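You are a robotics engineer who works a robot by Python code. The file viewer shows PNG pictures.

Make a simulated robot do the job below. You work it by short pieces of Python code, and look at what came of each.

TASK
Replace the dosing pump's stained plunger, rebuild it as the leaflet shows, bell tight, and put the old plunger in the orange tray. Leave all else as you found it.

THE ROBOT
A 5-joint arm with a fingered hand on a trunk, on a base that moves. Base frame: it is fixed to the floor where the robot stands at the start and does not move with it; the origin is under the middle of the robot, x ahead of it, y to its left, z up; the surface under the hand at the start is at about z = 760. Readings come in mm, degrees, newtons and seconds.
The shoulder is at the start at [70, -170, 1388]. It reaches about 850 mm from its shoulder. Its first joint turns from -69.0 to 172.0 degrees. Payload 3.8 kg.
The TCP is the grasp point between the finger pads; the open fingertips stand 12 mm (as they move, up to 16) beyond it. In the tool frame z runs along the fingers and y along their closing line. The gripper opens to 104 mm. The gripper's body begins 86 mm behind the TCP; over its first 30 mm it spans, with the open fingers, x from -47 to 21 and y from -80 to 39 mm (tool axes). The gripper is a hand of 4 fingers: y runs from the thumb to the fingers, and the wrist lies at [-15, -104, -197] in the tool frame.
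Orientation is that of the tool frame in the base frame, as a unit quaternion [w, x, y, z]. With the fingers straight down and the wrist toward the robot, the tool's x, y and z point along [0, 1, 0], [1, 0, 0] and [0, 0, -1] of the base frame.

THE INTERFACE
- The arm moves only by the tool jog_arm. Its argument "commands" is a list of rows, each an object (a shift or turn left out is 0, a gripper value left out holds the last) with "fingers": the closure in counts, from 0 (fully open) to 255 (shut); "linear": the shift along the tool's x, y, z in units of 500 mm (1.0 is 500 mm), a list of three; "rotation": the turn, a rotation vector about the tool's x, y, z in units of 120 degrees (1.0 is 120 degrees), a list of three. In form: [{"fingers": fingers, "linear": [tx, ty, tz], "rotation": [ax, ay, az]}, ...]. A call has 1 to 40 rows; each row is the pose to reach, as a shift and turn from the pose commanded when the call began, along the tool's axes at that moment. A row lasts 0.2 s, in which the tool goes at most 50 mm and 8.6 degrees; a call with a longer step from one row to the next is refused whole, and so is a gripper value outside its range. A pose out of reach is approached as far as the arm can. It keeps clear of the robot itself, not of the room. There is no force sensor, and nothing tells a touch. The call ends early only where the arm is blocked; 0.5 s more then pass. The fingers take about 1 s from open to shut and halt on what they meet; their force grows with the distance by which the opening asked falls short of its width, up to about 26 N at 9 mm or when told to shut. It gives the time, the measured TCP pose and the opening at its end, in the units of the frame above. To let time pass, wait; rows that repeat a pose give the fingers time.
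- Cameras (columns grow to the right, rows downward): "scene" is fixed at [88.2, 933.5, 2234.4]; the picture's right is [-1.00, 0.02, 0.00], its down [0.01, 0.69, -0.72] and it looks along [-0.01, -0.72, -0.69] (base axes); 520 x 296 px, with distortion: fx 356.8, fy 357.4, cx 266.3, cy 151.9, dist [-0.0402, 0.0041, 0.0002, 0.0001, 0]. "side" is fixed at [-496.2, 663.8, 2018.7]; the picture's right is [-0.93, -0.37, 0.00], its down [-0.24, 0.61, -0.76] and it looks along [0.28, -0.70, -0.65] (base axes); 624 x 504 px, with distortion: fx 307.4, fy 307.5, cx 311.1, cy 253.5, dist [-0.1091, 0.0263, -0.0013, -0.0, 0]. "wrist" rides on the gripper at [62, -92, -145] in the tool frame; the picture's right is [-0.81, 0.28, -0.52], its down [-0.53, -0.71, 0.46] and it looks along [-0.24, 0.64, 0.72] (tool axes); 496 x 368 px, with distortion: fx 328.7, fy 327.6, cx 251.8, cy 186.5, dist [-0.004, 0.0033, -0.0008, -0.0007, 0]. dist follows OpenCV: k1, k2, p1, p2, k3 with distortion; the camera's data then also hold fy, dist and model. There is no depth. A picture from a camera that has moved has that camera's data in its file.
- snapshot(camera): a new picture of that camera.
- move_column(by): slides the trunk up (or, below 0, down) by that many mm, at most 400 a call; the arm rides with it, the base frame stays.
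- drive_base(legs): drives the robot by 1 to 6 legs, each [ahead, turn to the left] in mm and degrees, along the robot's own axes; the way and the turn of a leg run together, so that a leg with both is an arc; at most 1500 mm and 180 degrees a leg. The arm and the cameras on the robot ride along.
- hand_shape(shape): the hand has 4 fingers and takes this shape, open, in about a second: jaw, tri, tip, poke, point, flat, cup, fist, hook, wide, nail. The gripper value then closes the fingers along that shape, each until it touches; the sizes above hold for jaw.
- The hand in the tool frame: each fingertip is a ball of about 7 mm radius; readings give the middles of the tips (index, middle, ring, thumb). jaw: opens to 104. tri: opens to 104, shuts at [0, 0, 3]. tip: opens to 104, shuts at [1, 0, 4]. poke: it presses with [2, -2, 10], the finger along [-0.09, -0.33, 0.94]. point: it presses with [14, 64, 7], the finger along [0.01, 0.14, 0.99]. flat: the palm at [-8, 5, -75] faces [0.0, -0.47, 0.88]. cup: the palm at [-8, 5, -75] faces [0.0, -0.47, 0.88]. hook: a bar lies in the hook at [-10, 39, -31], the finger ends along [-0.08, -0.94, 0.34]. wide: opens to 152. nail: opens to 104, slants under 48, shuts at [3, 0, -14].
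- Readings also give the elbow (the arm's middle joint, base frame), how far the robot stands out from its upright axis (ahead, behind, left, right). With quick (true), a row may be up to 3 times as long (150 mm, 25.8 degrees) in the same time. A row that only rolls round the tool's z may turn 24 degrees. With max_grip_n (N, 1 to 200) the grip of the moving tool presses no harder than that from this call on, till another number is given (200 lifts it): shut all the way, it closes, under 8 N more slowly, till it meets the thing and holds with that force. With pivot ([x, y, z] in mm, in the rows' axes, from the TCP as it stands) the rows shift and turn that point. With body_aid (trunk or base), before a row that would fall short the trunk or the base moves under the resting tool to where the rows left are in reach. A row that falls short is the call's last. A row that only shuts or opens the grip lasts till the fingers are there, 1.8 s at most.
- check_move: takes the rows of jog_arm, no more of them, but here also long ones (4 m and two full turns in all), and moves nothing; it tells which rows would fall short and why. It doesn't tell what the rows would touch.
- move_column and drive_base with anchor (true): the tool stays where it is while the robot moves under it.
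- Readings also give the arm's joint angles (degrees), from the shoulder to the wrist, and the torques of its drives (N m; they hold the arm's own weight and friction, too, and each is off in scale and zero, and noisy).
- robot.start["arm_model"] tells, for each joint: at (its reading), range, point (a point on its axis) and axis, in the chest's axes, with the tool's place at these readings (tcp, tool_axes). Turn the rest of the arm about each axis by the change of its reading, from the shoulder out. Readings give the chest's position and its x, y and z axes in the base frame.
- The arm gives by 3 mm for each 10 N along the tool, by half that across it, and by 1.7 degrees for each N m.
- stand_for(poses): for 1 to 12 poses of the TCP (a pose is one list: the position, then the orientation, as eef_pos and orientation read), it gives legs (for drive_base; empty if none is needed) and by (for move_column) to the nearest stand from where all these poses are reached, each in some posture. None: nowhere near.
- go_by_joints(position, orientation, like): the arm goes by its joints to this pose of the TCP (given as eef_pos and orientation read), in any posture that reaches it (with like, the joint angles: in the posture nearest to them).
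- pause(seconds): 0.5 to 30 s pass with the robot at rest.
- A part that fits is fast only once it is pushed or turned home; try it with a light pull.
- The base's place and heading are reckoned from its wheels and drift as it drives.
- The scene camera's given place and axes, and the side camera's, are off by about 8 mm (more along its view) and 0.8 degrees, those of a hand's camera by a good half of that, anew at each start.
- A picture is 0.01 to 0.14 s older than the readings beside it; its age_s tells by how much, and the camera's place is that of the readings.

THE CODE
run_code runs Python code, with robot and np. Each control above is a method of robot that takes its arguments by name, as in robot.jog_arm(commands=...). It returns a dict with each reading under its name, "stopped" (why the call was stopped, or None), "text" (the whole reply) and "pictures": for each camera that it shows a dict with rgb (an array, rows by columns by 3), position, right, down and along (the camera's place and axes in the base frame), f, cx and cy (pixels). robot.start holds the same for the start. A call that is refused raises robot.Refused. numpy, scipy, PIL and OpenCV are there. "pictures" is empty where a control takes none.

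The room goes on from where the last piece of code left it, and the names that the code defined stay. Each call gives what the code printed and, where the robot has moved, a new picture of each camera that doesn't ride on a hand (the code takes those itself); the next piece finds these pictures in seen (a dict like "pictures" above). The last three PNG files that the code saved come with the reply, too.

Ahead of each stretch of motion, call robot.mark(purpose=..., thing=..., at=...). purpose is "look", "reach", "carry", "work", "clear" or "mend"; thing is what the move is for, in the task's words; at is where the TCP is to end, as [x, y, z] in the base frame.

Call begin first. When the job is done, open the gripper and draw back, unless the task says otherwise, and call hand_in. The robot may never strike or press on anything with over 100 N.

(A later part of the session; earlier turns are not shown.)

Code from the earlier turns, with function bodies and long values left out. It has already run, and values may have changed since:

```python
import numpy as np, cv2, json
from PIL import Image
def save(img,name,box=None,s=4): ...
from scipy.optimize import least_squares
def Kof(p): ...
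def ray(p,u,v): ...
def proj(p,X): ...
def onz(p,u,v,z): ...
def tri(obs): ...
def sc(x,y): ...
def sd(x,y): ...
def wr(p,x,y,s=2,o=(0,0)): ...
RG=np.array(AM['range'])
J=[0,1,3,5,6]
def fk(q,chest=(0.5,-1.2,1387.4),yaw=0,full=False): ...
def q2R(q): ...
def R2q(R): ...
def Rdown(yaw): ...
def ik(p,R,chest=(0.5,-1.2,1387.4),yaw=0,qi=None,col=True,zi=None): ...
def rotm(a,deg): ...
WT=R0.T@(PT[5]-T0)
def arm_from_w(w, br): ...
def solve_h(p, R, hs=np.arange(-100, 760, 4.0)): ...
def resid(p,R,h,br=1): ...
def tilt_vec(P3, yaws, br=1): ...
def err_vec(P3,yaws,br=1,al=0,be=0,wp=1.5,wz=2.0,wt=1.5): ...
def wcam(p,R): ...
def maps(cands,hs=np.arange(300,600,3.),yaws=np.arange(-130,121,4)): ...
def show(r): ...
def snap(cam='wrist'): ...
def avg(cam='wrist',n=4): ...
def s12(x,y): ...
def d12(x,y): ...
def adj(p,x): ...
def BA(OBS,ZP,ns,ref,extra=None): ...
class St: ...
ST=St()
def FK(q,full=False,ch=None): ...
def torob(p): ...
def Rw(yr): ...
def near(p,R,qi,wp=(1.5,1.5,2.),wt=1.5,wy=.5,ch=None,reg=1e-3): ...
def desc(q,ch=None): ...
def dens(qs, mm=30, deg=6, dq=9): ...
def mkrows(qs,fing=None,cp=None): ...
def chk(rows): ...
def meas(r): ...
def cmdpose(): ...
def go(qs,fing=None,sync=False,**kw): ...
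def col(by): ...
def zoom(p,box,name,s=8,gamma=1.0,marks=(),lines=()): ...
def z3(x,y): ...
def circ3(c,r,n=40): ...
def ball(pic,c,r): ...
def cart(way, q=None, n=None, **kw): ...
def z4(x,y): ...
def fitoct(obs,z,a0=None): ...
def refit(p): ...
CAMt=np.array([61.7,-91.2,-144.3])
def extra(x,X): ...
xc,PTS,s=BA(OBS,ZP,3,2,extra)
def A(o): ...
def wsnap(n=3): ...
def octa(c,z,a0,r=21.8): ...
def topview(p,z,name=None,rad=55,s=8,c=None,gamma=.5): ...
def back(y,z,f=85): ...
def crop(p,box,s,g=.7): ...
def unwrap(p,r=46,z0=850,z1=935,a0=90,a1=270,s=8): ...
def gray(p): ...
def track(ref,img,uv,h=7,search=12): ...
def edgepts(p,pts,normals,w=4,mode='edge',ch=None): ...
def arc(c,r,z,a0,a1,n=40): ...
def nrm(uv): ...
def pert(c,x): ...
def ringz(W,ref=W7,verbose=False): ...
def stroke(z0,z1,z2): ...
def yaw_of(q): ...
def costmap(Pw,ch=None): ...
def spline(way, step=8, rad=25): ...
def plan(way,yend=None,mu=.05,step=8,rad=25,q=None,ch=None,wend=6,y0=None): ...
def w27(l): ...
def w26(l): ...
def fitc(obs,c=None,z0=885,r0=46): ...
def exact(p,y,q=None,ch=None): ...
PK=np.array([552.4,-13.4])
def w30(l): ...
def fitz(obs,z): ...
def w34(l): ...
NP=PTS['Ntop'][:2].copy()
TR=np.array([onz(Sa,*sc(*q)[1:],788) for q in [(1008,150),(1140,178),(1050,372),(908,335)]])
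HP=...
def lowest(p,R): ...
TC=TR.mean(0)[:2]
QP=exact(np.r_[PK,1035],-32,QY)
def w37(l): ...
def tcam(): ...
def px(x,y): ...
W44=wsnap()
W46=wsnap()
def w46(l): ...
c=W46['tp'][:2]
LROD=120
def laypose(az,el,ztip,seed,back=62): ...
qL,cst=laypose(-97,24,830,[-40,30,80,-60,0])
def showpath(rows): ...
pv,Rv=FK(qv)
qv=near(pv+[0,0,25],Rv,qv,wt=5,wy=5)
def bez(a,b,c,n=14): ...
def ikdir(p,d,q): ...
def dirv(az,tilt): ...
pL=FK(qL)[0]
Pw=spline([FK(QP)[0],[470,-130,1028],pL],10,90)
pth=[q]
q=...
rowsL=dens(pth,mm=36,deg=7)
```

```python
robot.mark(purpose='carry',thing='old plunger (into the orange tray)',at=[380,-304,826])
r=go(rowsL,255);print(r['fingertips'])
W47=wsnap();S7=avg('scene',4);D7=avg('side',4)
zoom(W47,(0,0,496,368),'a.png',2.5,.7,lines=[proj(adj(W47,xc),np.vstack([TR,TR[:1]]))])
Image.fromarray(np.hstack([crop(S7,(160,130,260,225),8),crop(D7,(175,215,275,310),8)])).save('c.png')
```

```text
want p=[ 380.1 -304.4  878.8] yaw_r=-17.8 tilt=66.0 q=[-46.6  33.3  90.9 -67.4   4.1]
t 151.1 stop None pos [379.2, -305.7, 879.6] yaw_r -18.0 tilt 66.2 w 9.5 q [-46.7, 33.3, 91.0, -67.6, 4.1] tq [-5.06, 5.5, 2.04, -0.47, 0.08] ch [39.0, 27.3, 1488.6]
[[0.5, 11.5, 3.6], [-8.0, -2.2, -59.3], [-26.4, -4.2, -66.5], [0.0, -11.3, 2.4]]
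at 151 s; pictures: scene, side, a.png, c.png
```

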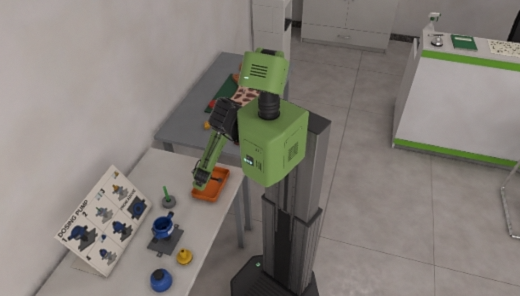

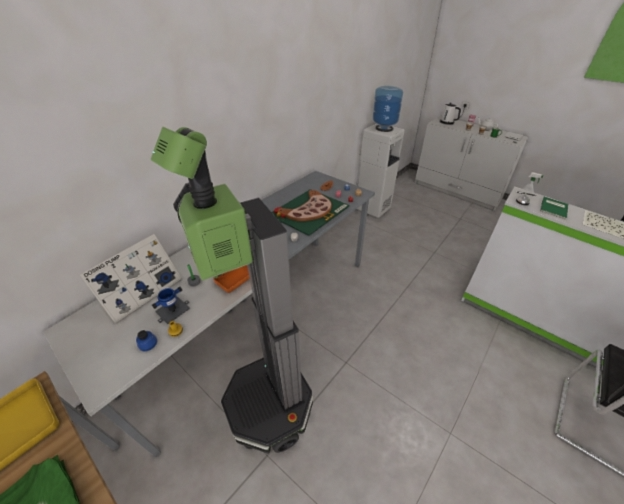

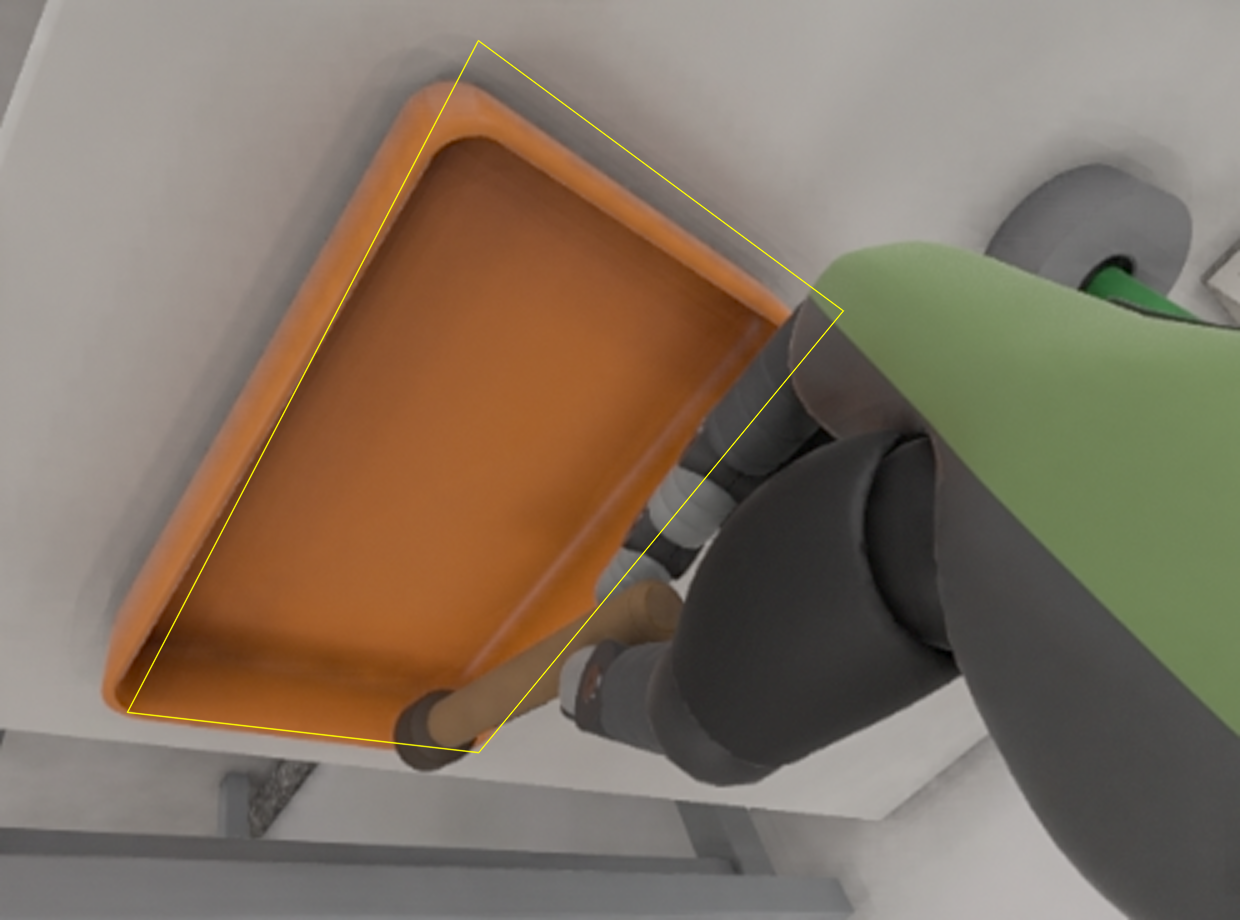

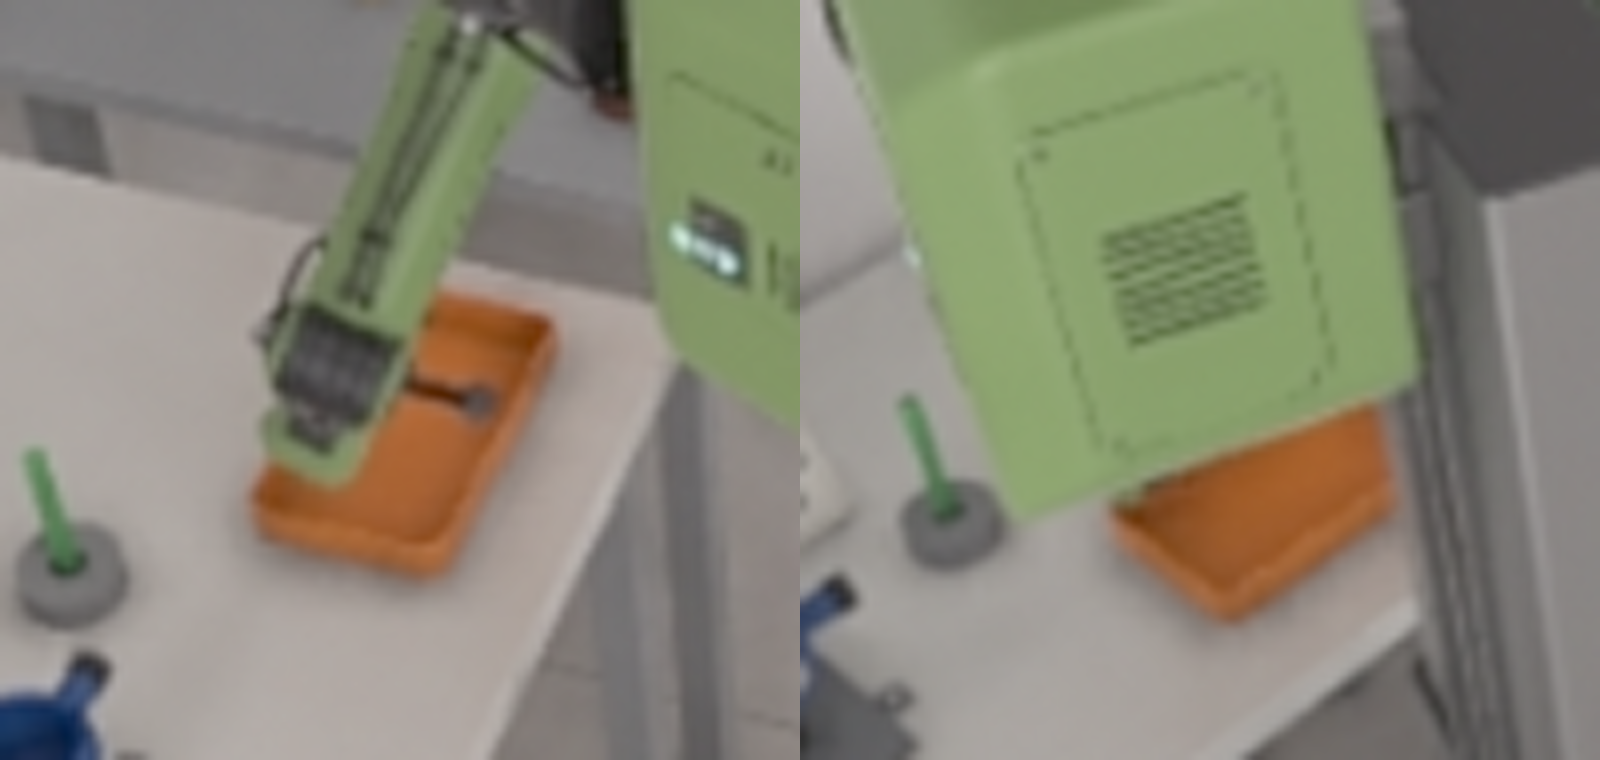

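```python
for uv in((470,138),(120,700),(775,325)):print(onz(*A(wr(W47,*uv,2.5)),795))
qL2,cst=laypose(-99,26,773,qL[J],back=72);print(desc(qL2),cst,lowest(*FK(qL2)))
rows=dens([qL,qL2],mm=16);showpath(rows)
r=go(rows,255)
W48=wsnap(2)
zoom(W48,(0,0,496,368),'a.png',2.5,.7)
```

```text
[ 344.6 -236.6  795. ]
[ 277.4 -428.2  795. ]
[ 443.6 -267.6  795. ]
p=[ 379.9 -316.3  825.6] yaw_r=-15.9 tilt=64.0 q=[-39.4  29.4  75.  -56.5   0.3] 1.1534497358631384e-25 790.2647241567743
p=[ 380.8 -306.4  871.6] yaw_r=-17.6 tilt=65.8 q=[-45.6  32.8  88.8 -65.9   3.6] tip [ 366.9 -414.9  822.3] dPK 442 [[581.0, 190.0], [189.0, 195.0]]
p=[ 381.5 -309.7  858.3] yaw_r=-17.2 tilt=65.3 q=[-43.9  31.8  85.  -63.3   2.6] tip [ 366.8 -417.7  808.2] dPK 445 [[610.0, 196.0], [193.0, 203.0]]
p=[ 381.4 -312.7  845. ] yaw_r=-16.7 tilt=64.8 q=[-42.1  30.9  81.  -60.6   1.7] tip [ 365.9 -420.1  793.9] dPK 447 [[643.0, 205.0], [198.0, 212.0]]
p=[ 380.6 -315.3  831.6] yaw_r=-16.2 tilt=64.3 q=[-40.3  29.9  76.9 -57.8   0.7] tip [ 364.1 -422.1  779.5] dPK 450 [[682.0, 215.0], [204.0, 223.0]]
p=[ 379.9 -316.3  825.6] yaw_r=-15.9 tilt=64.0 q=[-39.4  29.4  75.  -56.5   0.3] tip [ 363.  -422.8  773. ] dPK 451 [[702.0, 220.0], [207.0, 228.0]]
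want p=[ 379.9 -316.3  825.6] yaw_r=-15.9 tilt=64.0 q=[-39.4  29.4  75.  -56.5   0.3]
t 152.3 stop None pos [379.2, -315.5, 825.6] yaw_r -15.8 tilt 64.0 w 9.5 q [-39.4, 29.3, 75.1, -56.5, 0.3] tq [-5.38, 6.46, 1.89, -0.25, 0.13] ch [39.2, 27.6, 1488.6]
at 152 s; pictures: scene, side, a.png
```

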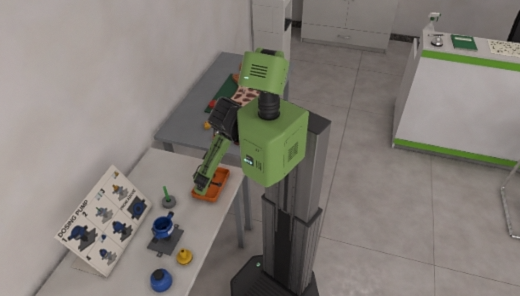

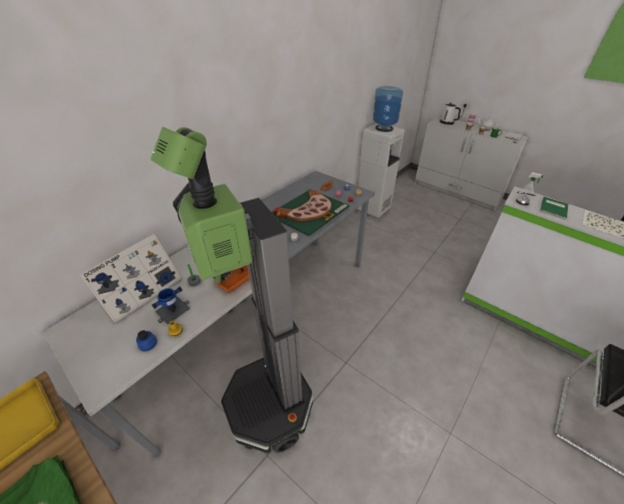

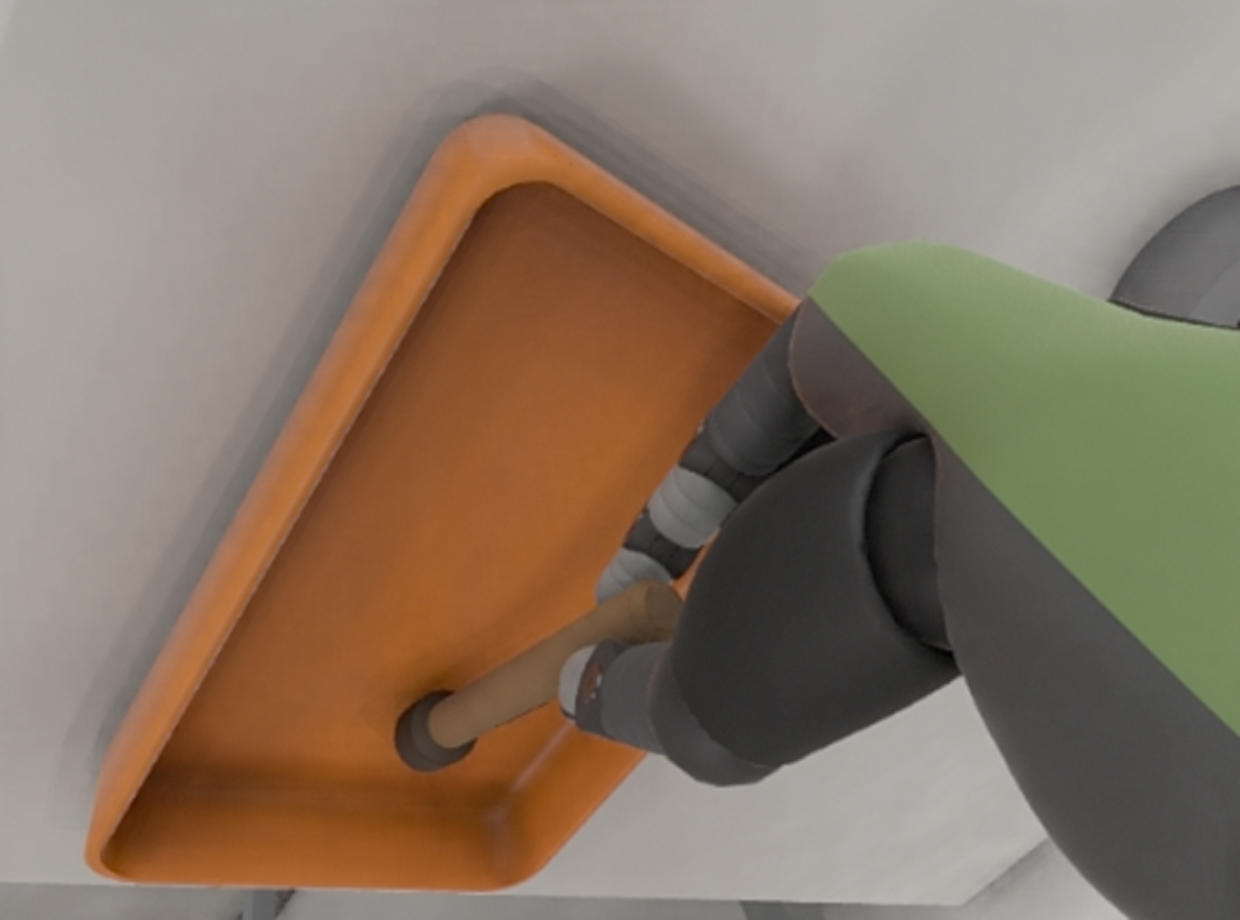

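```python
robot.mark(purpose='clear',thing='old plunger',at=[380,-316,826])
r=go([ST.q],175);print(r['fingertips'])
W49=wsnap(1)
zoom(W49,(0,0,496,368),'a.png',2.5,.7)
```

```text
want p=[ 379.9 -316.3  825.6] yaw_r=-15.9 tilt=64.0 q=[-39.4  29.4  75.  -56.5   0.3]
t 153.8 stop None pos [379.2, -316.7, 826.0] yaw_r -15.9 tilt 63.9 w 30.5 q [-39.4, 29.3, 75.0, -56.3, 0.3] tq [-5.07, 6.17, 1.33, -0.29, 0.12] ch [39.1, 27.5, 1488.6]
[[0.7, 22.7, 4.5], [-8.0, -4.3, -47.8], [-24.9, -7.6, -56.6], [-0.8, -24.3, 2.7]]
at 154 s; pictures: scene, side, a.png
```

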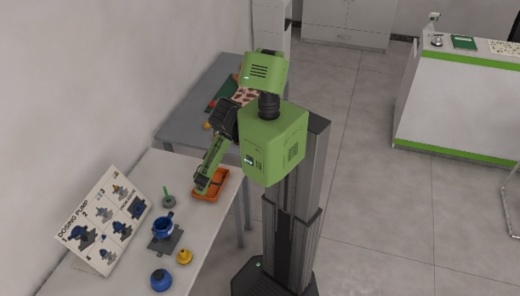

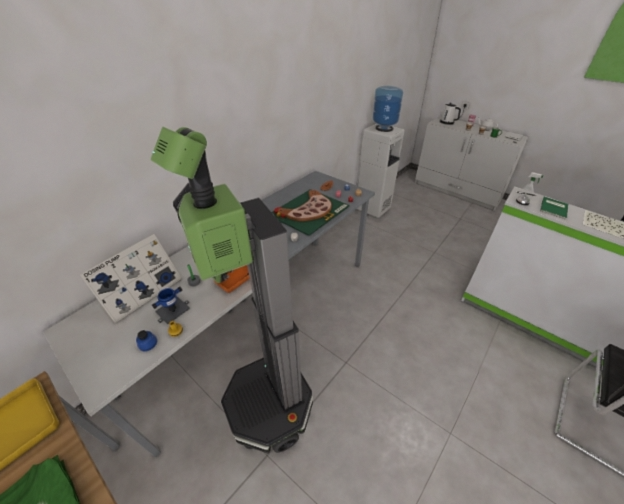

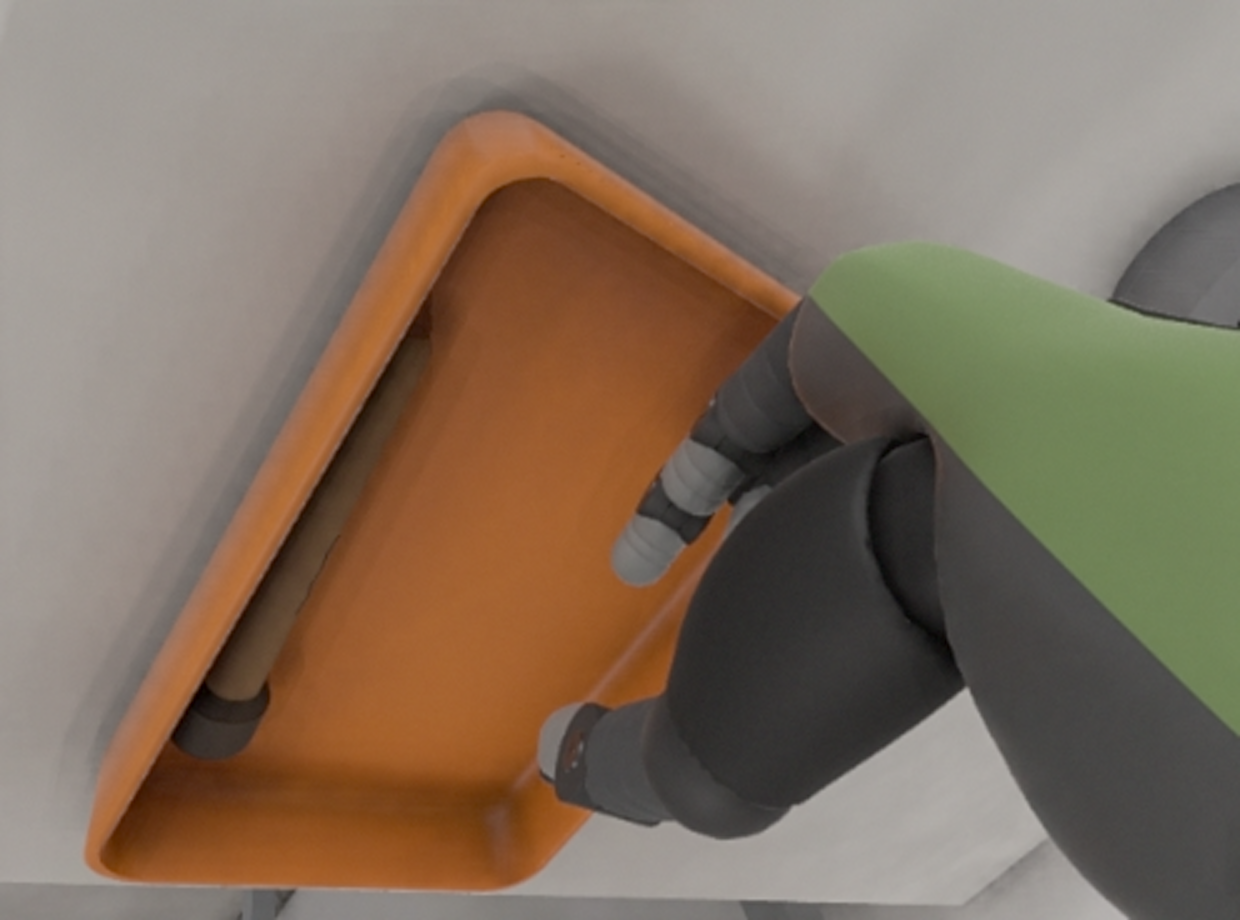

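```python
qN=exact(np.r_[NP,940],-74,resid(torob(NP),Rdown(-74),547,0)[1]);print(desc(qN))
def clear(q):
    p,R=FK(q);X=np.vstack([p+HP@R.T,p+R@WT,p+R@CAMt]);out=[]
    for c,top,rad in((NP,896,8),(PK,902,46),(np.array([526,-85]),892,14)):
        d=np.linalg.norm(X[:,:2]-c,axis=1)-rad;out.append(round(float(np.hypot(np.maximum(d,0),np.maximum(X[:,2]-top,0)).min())))
    return out,round(lowest(p,R))
qv=ikdir(np.array([440,-280,975.]),dirv(-99,35),(qL2+qN)/2);print(desc(qv))
rows=dens(bez(qL2,qv,qN,20),mm=36,deg=7.5)
for q in rows:print(desc(q),clear(q),proj(wcam(*FK(q)),[np.r_[NP,895],np.r_[NP,793]]).round().tolist())
```

```text
p=[ 583.8 -232.2  940. ] yaw_r=-73.2 tilt=0.0 q=[-57.   63.3  92.7 -42.8 125.9]
p=[ 440.2 -280.   975.1] yaw_r=-60.3 tilt=36.4 q=[-65.   56.9 113.5 -77.4  92.7]
p=[ 385.7 -319.7  834.5] yaw_r=-20.5 tilt=63.5 q=[-40.7  30.8  77.  -57.5   5. ] ([111, 173, 129], 799) [[674.0, 178.0], [498.0, 102.0]]
p=[ 395.9 -324.2  850.1] yaw_r=-27.6 tilt=62.3 q=[-43.   33.4  80.4 -59.3  13.7] ([95, 175, 134], 815) [[621.0, 114.0], [458.0, 58.0]]
p=[ 406.  -326.3  864.6] yaw_r=-33.2 tilt=60.4 q=[-45.3  35.9  83.7 -60.8  22.4] ([88, 170, 127], 830) [[566.0, 65.0], [414.0, 25.0]]
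p=[ 416.  -326.3  877.9] yaw_r=-37.7 tilt=58.0 q=[-47.4  38.5  86.8 -62.1  31.1] ([88, 165, 122], 844) [[509.0, 29.0], [366.0, 2.0]]
p=[ 426.  -324.3  889.9] yaw_r=-41.4 tilt=55.1 q=[-49.4  41.   89.6 -63.2  39.8] ([89, 163, 121], 858) [[452.0, 7.0], [318.0, -9.0]]
p=[ 436.1 -320.5  900.5] yaw_r=-44.7 tilt=51.7 q=[-51.3  43.4  92.2 -63.9  48.5] ([83, 163, 125], 870) [[397.0, -4.0], [270.0, -10.0]]
p=[ 446.4 -315.1  909.9] yaw_r=-47.6 tilt=47.8 q=[-53.1  45.9  94.5 -64.3  57.1] ([74, 167, 132], 881) [[345.0, -3.0], [226.0, 0.0]]
p=[ 457.1 -308.2  917.8] yaw_r=-50.4 tilt=43.5 q=[-54.7  48.3  96.5 -64.3  65.8] ([71, 172, 142], 891) [[298.0, 8.0], [186.0, 20.0]]
p=[ 468.4 -300.   924.4] yaw_r=-53.2 tilt=38.8 q=[-56.1  50.7  98.2 -63.8  74.5] ([66, 179, 153], 900) [[259.0, 28.0], [154.0, 48.0]]
p=[ 480.9 -290.5  929.5] yaw_r=-56.0 tilt=33.7 q=[-57.3  53.   99.3 -62.8  83.2] ([64, 188, 162], 907) [[227.0, 56.0], [131.0, 82.0]]
p=[ 494.8 -280.   933.4] yaw_r=-59.1 tilt=28.1 q=[-58.2  55.3  99.9 -61.1  91.9] ([67, 193, 169], 913) [[204.0, 90.0], [117.0, 121.0]]
p=[ 510.5 -268.8  936. ] yaw_r=-62.3 tilt=22.1 q=[-58.7  57.5  99.8 -58.6 100.4] ([51, 190, 159], 918) [[192.0, 127.0], [114.0, 162.0]]
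p=[ 528.3 -257.5  937.5] yaw_r=-65.6 tilt=15.9 q=[-58.9  59.5  98.9 -55.3 108.5] ([35, 180, 144], 922) [[189.0, 167.0], [119.0, 204.0]]
p=[ 548.8 -246.6  938.3] yaw_r=-68.8 tilt=9.5 q=[-58.5  61.2  97.1 -50.9 116.1] ([29, 168, 129], 925) [[195.0, 207.0], [133.0, 244.0]]
p=[ 572.3 -236.4  939.3] yaw_r=-71.9 tilt=3.0 q=[-57.6  62.7  94.3 -45.6 123. ] ([35, 154, 120], 927) [[208.0, 250.0], [154.0, 284.0]]
p=[ 583.8 -232.2  940. ] yaw_r=-73.2 tilt=0.0 q=[-57.   63.3  92.7 -42.8 125.9] ([42, 149, 118], 929) [[216.0, 271.0], [164.0, 302.0]]
at 154 s; pictures: none, as the robot has not moved
```

```python
robot.mark(purpose='reach',thing='new plunger',at=[583.8,-232.2,882])
bz=bez(qL2,qv,qN,21)
r=go(dens(bz[:14],mm=36,deg=7.5),170)
W50=wsnap()
r=go(dens(bz[13:],mm=30,deg=7),170);print(r['fingertips'])
W51=wsnap()
zoom(W50,(70,70,240,220),'a.png',6,.6,marks=proj(adj(W50,xc),[np.r_[NP,895],np.r_[NP,793]]))
zoom(W51,(110,230,280,368),'b.png',6,.6,marks=proj(adj(W51,xc),[np.r_[NP,895],np.r_[NP,793]]))
```

```text
want p=[ 500.8 -275.5  934.7] yaw_r=-60.4 tilt=25.7 q=[-58.5  56.2 100.  -60.2  95.4]
t 157.0 stop None pos [499.8, -274.8, 933.7] yaw_r -60.5 tilt 25.9 w 32.6 q [-58.4, 56.1, 100.1, -60.5, 95.2] tq [-2.86, 5.85, 1.07, -0.41, -0.03] ch [39.3, 27.5, 1488.6]
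want p=[ 583.8 -232.2  940. ] yaw_r=-73.2 tilt=0.0 q=[-57.   63.3  92.7 -42.8 125.9]
t 158.6 stop None pos [582.3, -232.5, 940.5] yaw_r -73.1 tilt 0.3 w 32.6 q [-57.2, 63.5, 92.7, -42.6, 126.2] tq [-1.26, 6.86, 0.11, -0.35, 0.11] ch [39.3, 27.4, 1488.6]
[[0.3, 24.3, 4.5], [-9.3, -4.1, -47.0], [-24.9, -7.6, -56.6], [-0.8, -24.3, 2.7]]
at 159 s; pictures: scene, side, a.png, b.png
```

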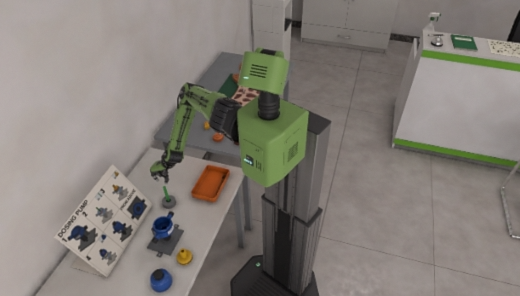

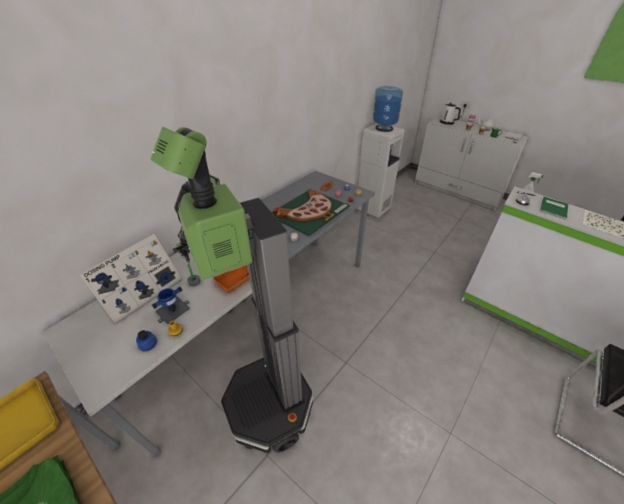

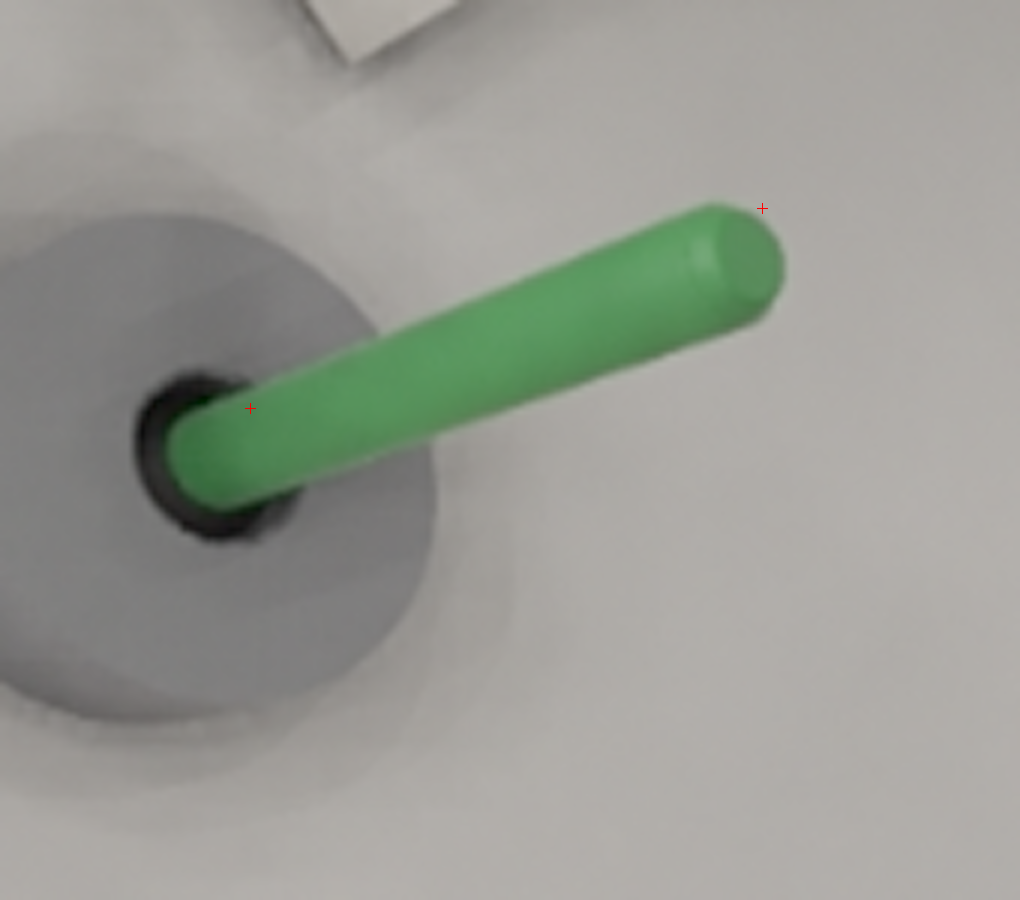

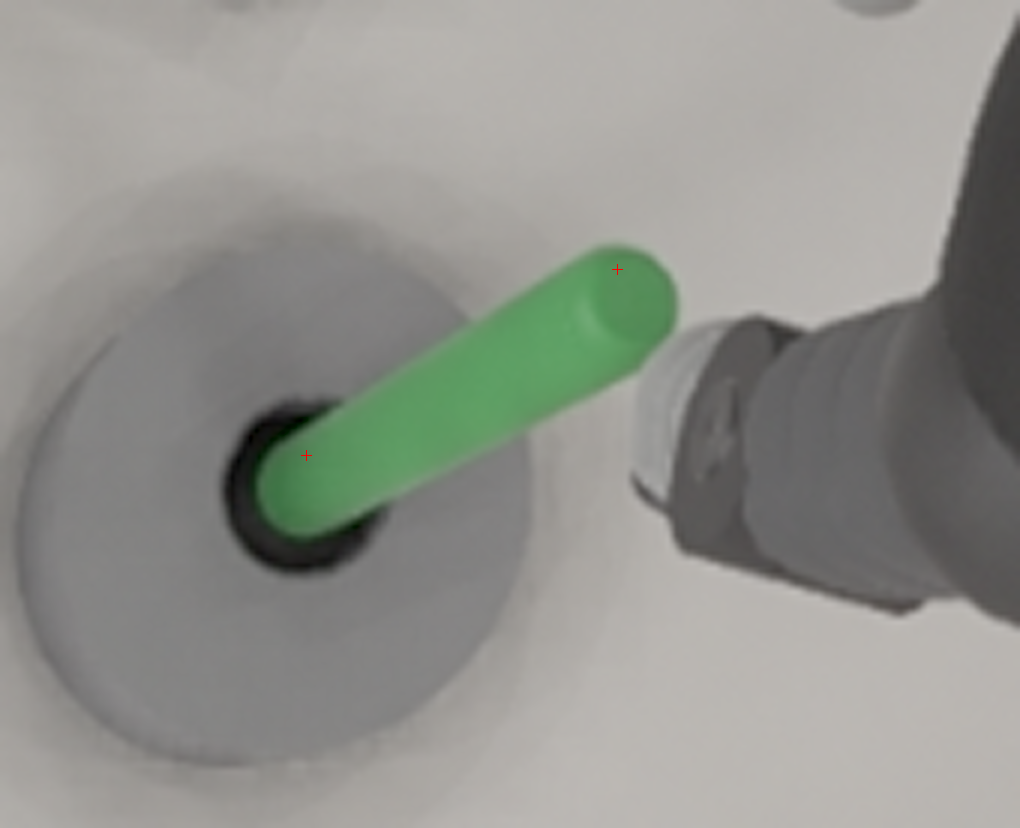

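```python
t50=A(wr(W50,751,258,6,(70,70)));t51=A(wr(W51,634,296,6,(110,230)))
h50=A(wr(W50,220,457,6,(70,70)));h51=A(wr(W51,306,487,6,(110,230)))
print('top',tri([t50,t51]),'hole',tri([h50,h51]),'hole47',tri([h50,h51,A(wr(W47,1108,280,2.5))]))
for z in(890,893,896):print(z,onz(*t50,z),onz(*t51,z))
for z in(784,788,792):print(z,onz(*h50,z),onz(*h51,z))
print('LBR',onz(*A(wr(W50,354,64,6,(70,70))),764))
hl=[A(wr(W51,x,y,6,(110,230))) for x,y in((310,398),(250,425),(222,490),(245,553),(300,577),(360,555),(385,510))]
print(fitz(hl,788))
```

```text
top (array([ 582.8, -236.8,  889.4]), [0.0, 0.0]) hole (array([ 581.8, -236.5,  780.1]), [0.0, 0.0]) hole47 (array([ 581.2, -235.2,  781.7]), [0.8, 0.8, 1.5])
890 [ 582.2 -236.5  890. ] [ 582.6 -236.5  890. ]
893 [ 579.5 -234.7  893. ] [ 581.7 -235.1  893. ]
896 [ 576.8 -233.   896. ] [ 580.9 -233.6  896. ]
784 [ 579.8 -235.2  784. ] [ 581.1 -235.3  784. ]
788 [ 577.7 -233.8  788. ] [ 580.4 -234.   788. ]
792 [ 575.6 -232.5  792. ] [ 579.7 -232.8  792. ]
LBR [ 663.4 -227.9  764. ]
[ 580.5 -234.3   12.2]
at 159 s; pictures: none, as the robot has not moved
```

```python
NP=np.array([582.7,-236.7])
def vert(xy,z0,z1,q,step=8):
    out=[q];n=max(1,int(np.ceil(abs(z1-z0)/step)))
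    for z in np.linspace(z0,z1,n+1)[1:]:
        q=near(np.r_[xy,z],Rw(yaw_of(q)),q,wp=(.3,.3,.3),wt=.25,wy=4);out.append(q)
    return out
q=near(np.r_[NP,925],Rw(-74),ST.q,wp=(.3,.3,.3),wt=.25,wy=4)
rows=dens([ST.q]+vert(NP,925,877,q),mm=18)
for q in rows:print(desc(q))
r=go(rows,170);print(r['fingertips'])
W52=wsnap()
im=np.hstack([crop(W,(120,170,300,368),5,.55) for W in(W44,W52)]);cv2.drawMarker(im,(725,350),(255,0,0),0,14,1);cv2.drawMarker(im,(1625,350),(255,0,0),0,14,1)
Image.fromarray(im).save('a.png')
```

```text
p=[ 583.6 -235.2  931.8] yaw_r=-73.7 tilt=0.1 q=[-54.7  60.8  90.7 -42.2 123.1]
p=[ 582.7 -236.7  916.1] yaw_r=-74.4 tilt=0.0 q=[-50.5  56.5  87.3 -41.3 118.2]
p=[ 582.7 -236.7  900.1] yaw_r=-75.7 tilt=0.0 q=[-46.3  52.7  83.7 -40.8 114.1]
p=[ 582.7 -236.7  884.2] yaw_r=-77.9 tilt=0.0 q=[-42.2  49.2  79.9 -40.9 111.2]
p=[ 582.7 -236.7  877. ] yaw_r=-79.3 tilt=0.0 q=[-40.4  47.8  78.2 -41.1 110.2]
want p=[ 582.7 -236.7  877. ] yaw_r=-79.3 tilt=0.0 q=[-40.4  47.8  78.2 -41.1 110.2]
t 160.1 stop None pos [581.6, -237.6, 876.5] yaw_r -79.5 tilt 0.4 w 32.6 q [-40.3, 47.6, 78.1, -41.3, 110.0] tq [-1.72, 9.37, 1.13, -0.2, 0.03] ch [39.1, 27.4, 1488.6]
[[0.3, 24.3, 4.5], [-9.3, -4.1, -47.0], [-24.9, -7.6, -56.6], [-0.8, -24.3, 2.7]]
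at 160 s; pictures: scene, side, a.png
```

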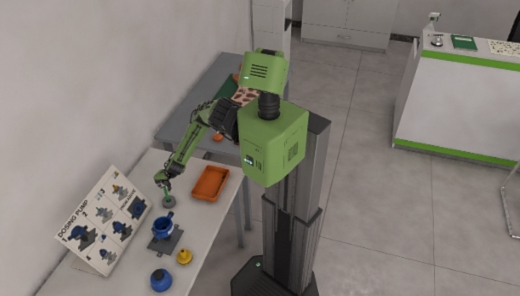

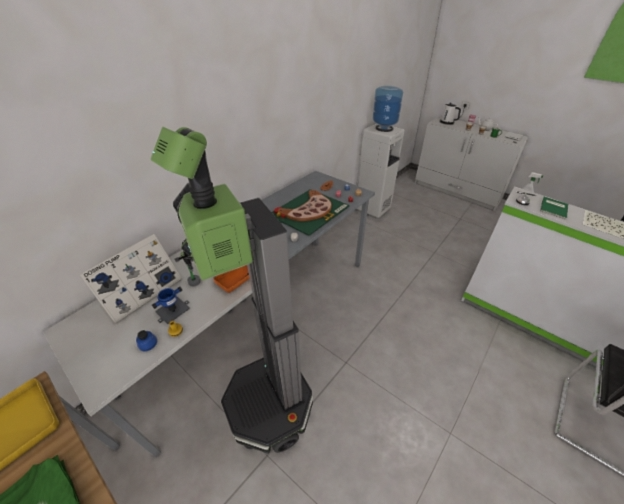

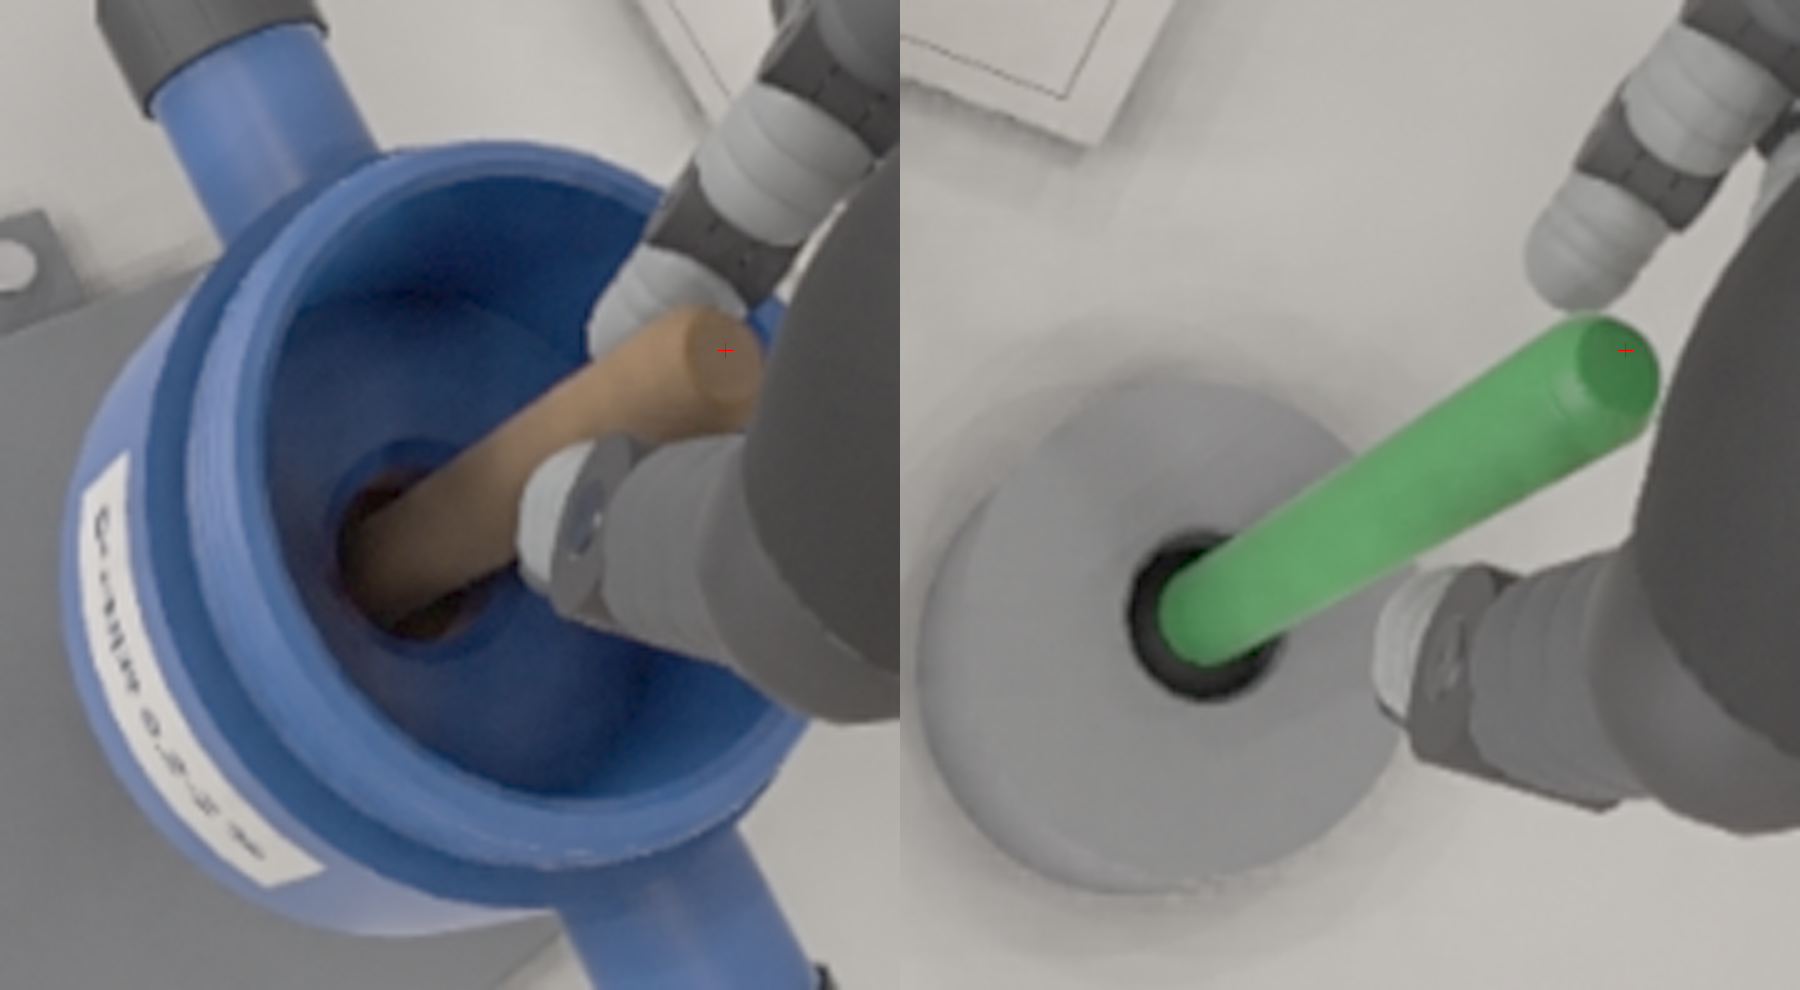

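```python
r=go([ST.q],255,max_grip_n=10);print(r['fingertips'])
W53=wsnap()
pv=vert(NP,877,915,ST.q)
pth=pv+plan([np.r_[NP,965],np.r_[PK+[6,-100],1035],np.r_[PK,1035]],q=pv[-1],rad=60,yend=yaw_of(QP),mu=.15)[1:];pth[-1]=QP
rowsN=dens(pth,mm=26,deg=6);showpath(rowsN)
im=np.hstack([crop(W,(120,170,300,368),5,.55) for W in(W44,W53)]);cv2.drawMarker(im,(725,350),(255,0,0),0,14,1);cv2.drawMarker(im,(1625,350),(255,0,0),0,14,1)
Image.fromarray(im).save('a.png')
```

```text
want p=[ 582.7 -236.7  877. ] yaw_r=-79.3 tilt=0.0 q=[-40.4  47.8  78.2 -41.1 110.2]
t 161.8 stop None pos [581.9, -237.5, 876.8] yaw_r -79.5 tilt 0.4 w 6.2 q [-40.3, 47.6, 78.1, -41.4, 110.0] tq [-1.42, 9.33, 1.37, -0.15, 0.14] ch [39.1, 27.5, 1488.6]
[[2.5, 9.6, 4.7], [-9.3, -4.0, -53.4], [-25.3, -7.0, -62.6], [1.0, -13.4, 2.7]]
p=[ 582.7 -236.7  891.2] yaw_r=-77.0 tilt=0.0 q=[-44.   50.7  81.6 -41.  112.4] tip [ 582.8 -236.8  771.2] dPK 225 [[256.0, 246.0], [339.0, 601.0]]
p=[ 582.8 -236.8  917.1] yaw_r=-74.4 tilt=0.0 q=[-50.8  56.8  87.5 -41.4 118.5] tip [ 582.8 -236.8  797.1] dPK 225 [[233.0, 260.0], [306.0, 602.0]]
p=[ 582.7 -236.6  940.6] yaw_r=-74.0 tilt=0.0 q=[-57.7  63.7  92.6 -42.8 127.3] tip [ 582.8 -236.6  820.6] dPK 225 [[216.0, 271.0], [285.0, 590.0]]
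p=[ 581.5 -230.2  957.9] yaw_r=-75.8 tilt=0.8 q=[-62.7  69.2  97.2 -46.2 136.2] tip [ 583.  -229.5  837.9] dPK 218 [[214.0, 277.0], [288.0, 571.0]]
p=[ 579.5 -220.8  968.9] yaw_r=-80.7 tilt=3.6 q=[-64.   70.9 101.1 -51.9 143.5] tip [ 586.4 -218.   849.1] dPK 207 [[221.0, 281.0], [315.0, 547.0]]
p=[ 577.2 -209.2  978.5] yaw_r=-85.8 tilt=6.8 q=[-62.7  70.1 104.9 -58.9 147.2] tip [ 590.8 -205.6  859.4] dPK 196 [[230.0, 284.0], [342.0, 525.0]]
p=[ 573.3 -189.5  991.3] yaw_r=-88.6 tilt=9.1 q=[-59.2  67.9 109.7 -67.8 145.7] tip [ 592.3 -188.6  872.8] dPK 180 [[241.0, 284.0], [354.0, 506.0]]
p=[ 569.9 -172.2 1001.1] yaw_r=-91.0 tilt=10.7 q=[-53.5  63.5 112.9 -76.8 140.1] tip [ 591.7 -176.3  883.2] dPK 168 [[246.0, 283.0], [355.0, 489.0]]
p=[ 565.7 -150.5 1012.6] yaw_r=-91.6 tilt=11.1 q=[-48.5  60.2 116.3 -84.3 134.2] tip [ 587.5 -158.2  894.9] dPK 149 [[251.0, 280.0], [350.0, 472.0]]
p=[ 562.  -127.5 1022.6] yaw_r=-87.8 tilt=10.1 q=[-46.7  59.9 119.6 -86.4 129.4] tip [ 581.7 -134.7  904.4] dPK 125 [[264.0, 279.0], [347.0, 473.0]]
p=[ 559.8 -111.5 1027.8] yaw_r=-81.9 tilt=8.6 q=[-47.9  62.  121.6 -83.9 127.3] tip [ 577.3 -116.   909.1] dPK 106 [[278.0, 285.0], [348.0, 490.0]]
p=[ 558.3  -97.9 1031.1] yaw_r=-76.1 tilt=7.3 q=[-49.6  64.6 123.  -80.4 125.8] tip [573.4 -99.9 912.1] dPK 89 [[292.0, 293.0], [349.0, 511.0]]
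p=[ 557.   -84.5 1033.4] yaw_r=-70.3 tilt=6.0 q=[-51.   67.2 123.9 -76.8 124.2] tip [569.5 -84.4 914. ] dPK 73 [[305.0, 304.0], [348.0, 536.0]]
p=[ 556.3  -73.7 1034.5] yaw_r=-64.5 tilt=4.7 q=[-53.2  70.9 124.3 -72.3 124. ] tip [565.9 -71.7 914.9] dPK 60 [[318.0, 317.0], [346.0, 564.0]]
p=[ 555.5  -63.4 1035. ] yaw_r=-58.7 tilt=3.3 q=[-55.5  74.9 124.2 -67.7 124.1] tip [561.7 -60.3 915.2] dPK 48 [[328.0, 331.0], [339.0, 593.0]]
p=[ 554.7  -52.3 1035. ] yaw_r=-52.8 tilt=2.1 q=[-56.2  77.3 124.  -63.8 121.8] tip [558.1 -49.5 915.1] dPK 37 [[337.0, 349.0], [328.0, 627.0]]
p=[ 554.1  -41.8 1035. ] yaw_r=-47.0 tilt=1.0 q=[-56.1  78.5 123.8 -60.4 117.7] tip [555.4 -40.3 915. ] dPK 27 [[343.0, 371.0], [312.0, 666.0]]
p=[ 553.5  -31.3 1035. ] yaw_r=-41.1 tilt=0.1 q=[-55.3  78.6 123.4 -57.2 112.5] tip [553.6 -31.1 915. ] dPK 18 [[347.0, 396.0], [291.0, 715.0]]
p=[ 552.7  -19.2 1035. ] yaw_r=-35.1 tilt=0.1 q=[-53.8  77.6 123.  -53.7 106.1] tip [552.6 -19.4 915. ] dPK 6 [[352.0, 427.0], [269.0, 781.0]]
p=[ 552.4  -13.4 1035. ] yaw_r=-32.4 tilt=0.0 q=[-53.   77.  122.8 -52.1 103.1] tip [552.4 -13.4 915. ] dPK 0 [[355.0, 444.0], [259.0, 819.0]]
at 162 s; pictures: scene, side, a.png
```

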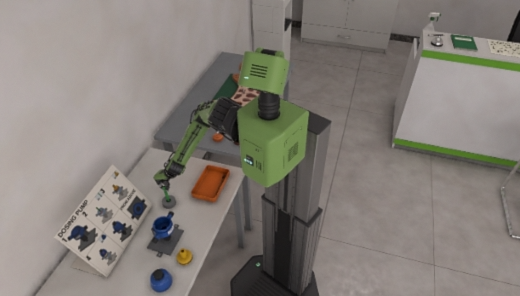

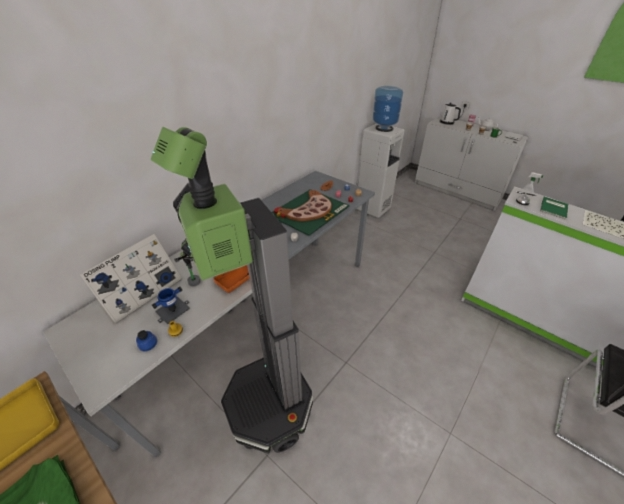

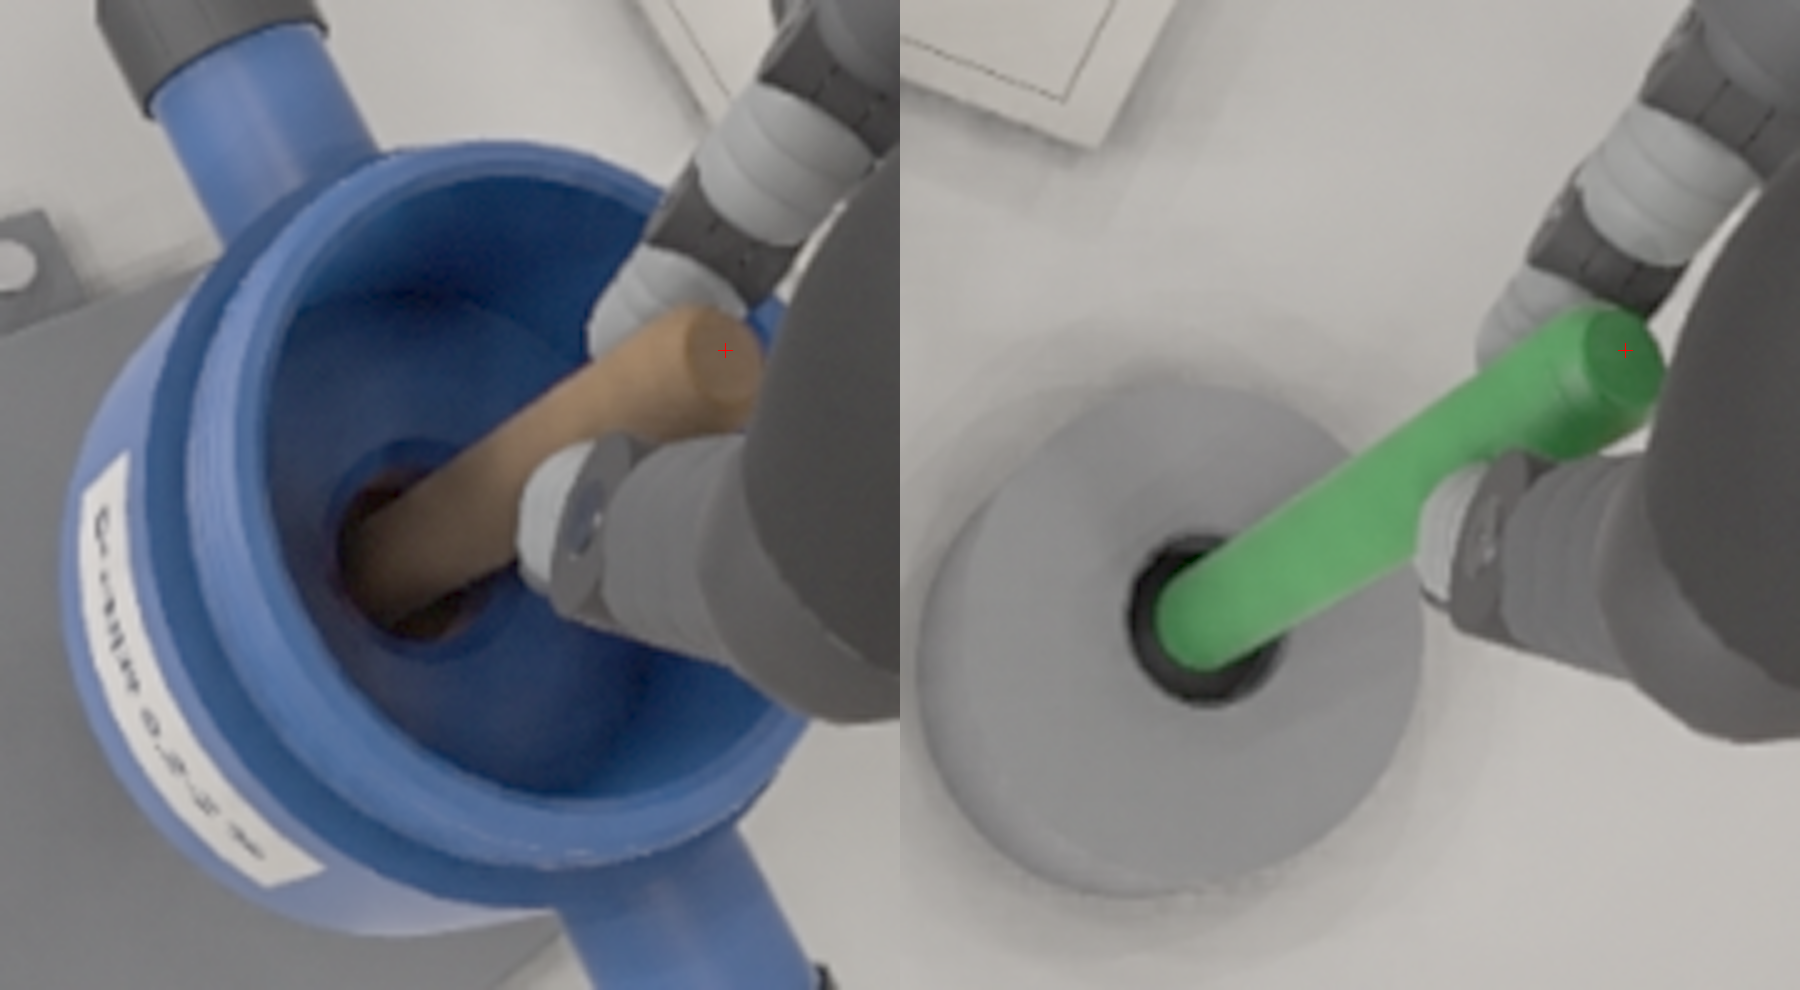

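```python
robot.mark(purpose='carry',thing='new plunger',at=[552.4,-13.4,914])
r=go(dens(pv,mm=12),255);print(r['fingertips'])
W54=wsnap()
Image.fromarray(np.hstack([crop(W,(120,170,300,368),5,.55) for W in(W46,W54)])).save('a.png')
```

```text
want p=[ 582.7 -236.7  915. ] yaw_r=-74.5 tilt=0.0 q=[-50.2  56.2  87.1 -41.3 117.9]
t 163.3 stop None pos [582.0, -235.8, 915.3] yaw_r -74.6 tilt 0.0 w 6.4 q [-50.4, 56.3, 87.5, -41.6, 118.0] tq [-2.3, 8.38, 0.82, -0.19, 0.16] ch [39.2, 27.4, 1488.6]
[[2.5, 9.6, 4.7], [-9.2, -3.5, -58.5], [-25.0, -4.9, -64.8], [1.0, -13.4, 2.7]]
at 163 s; pictures: scene, side, a.png
```

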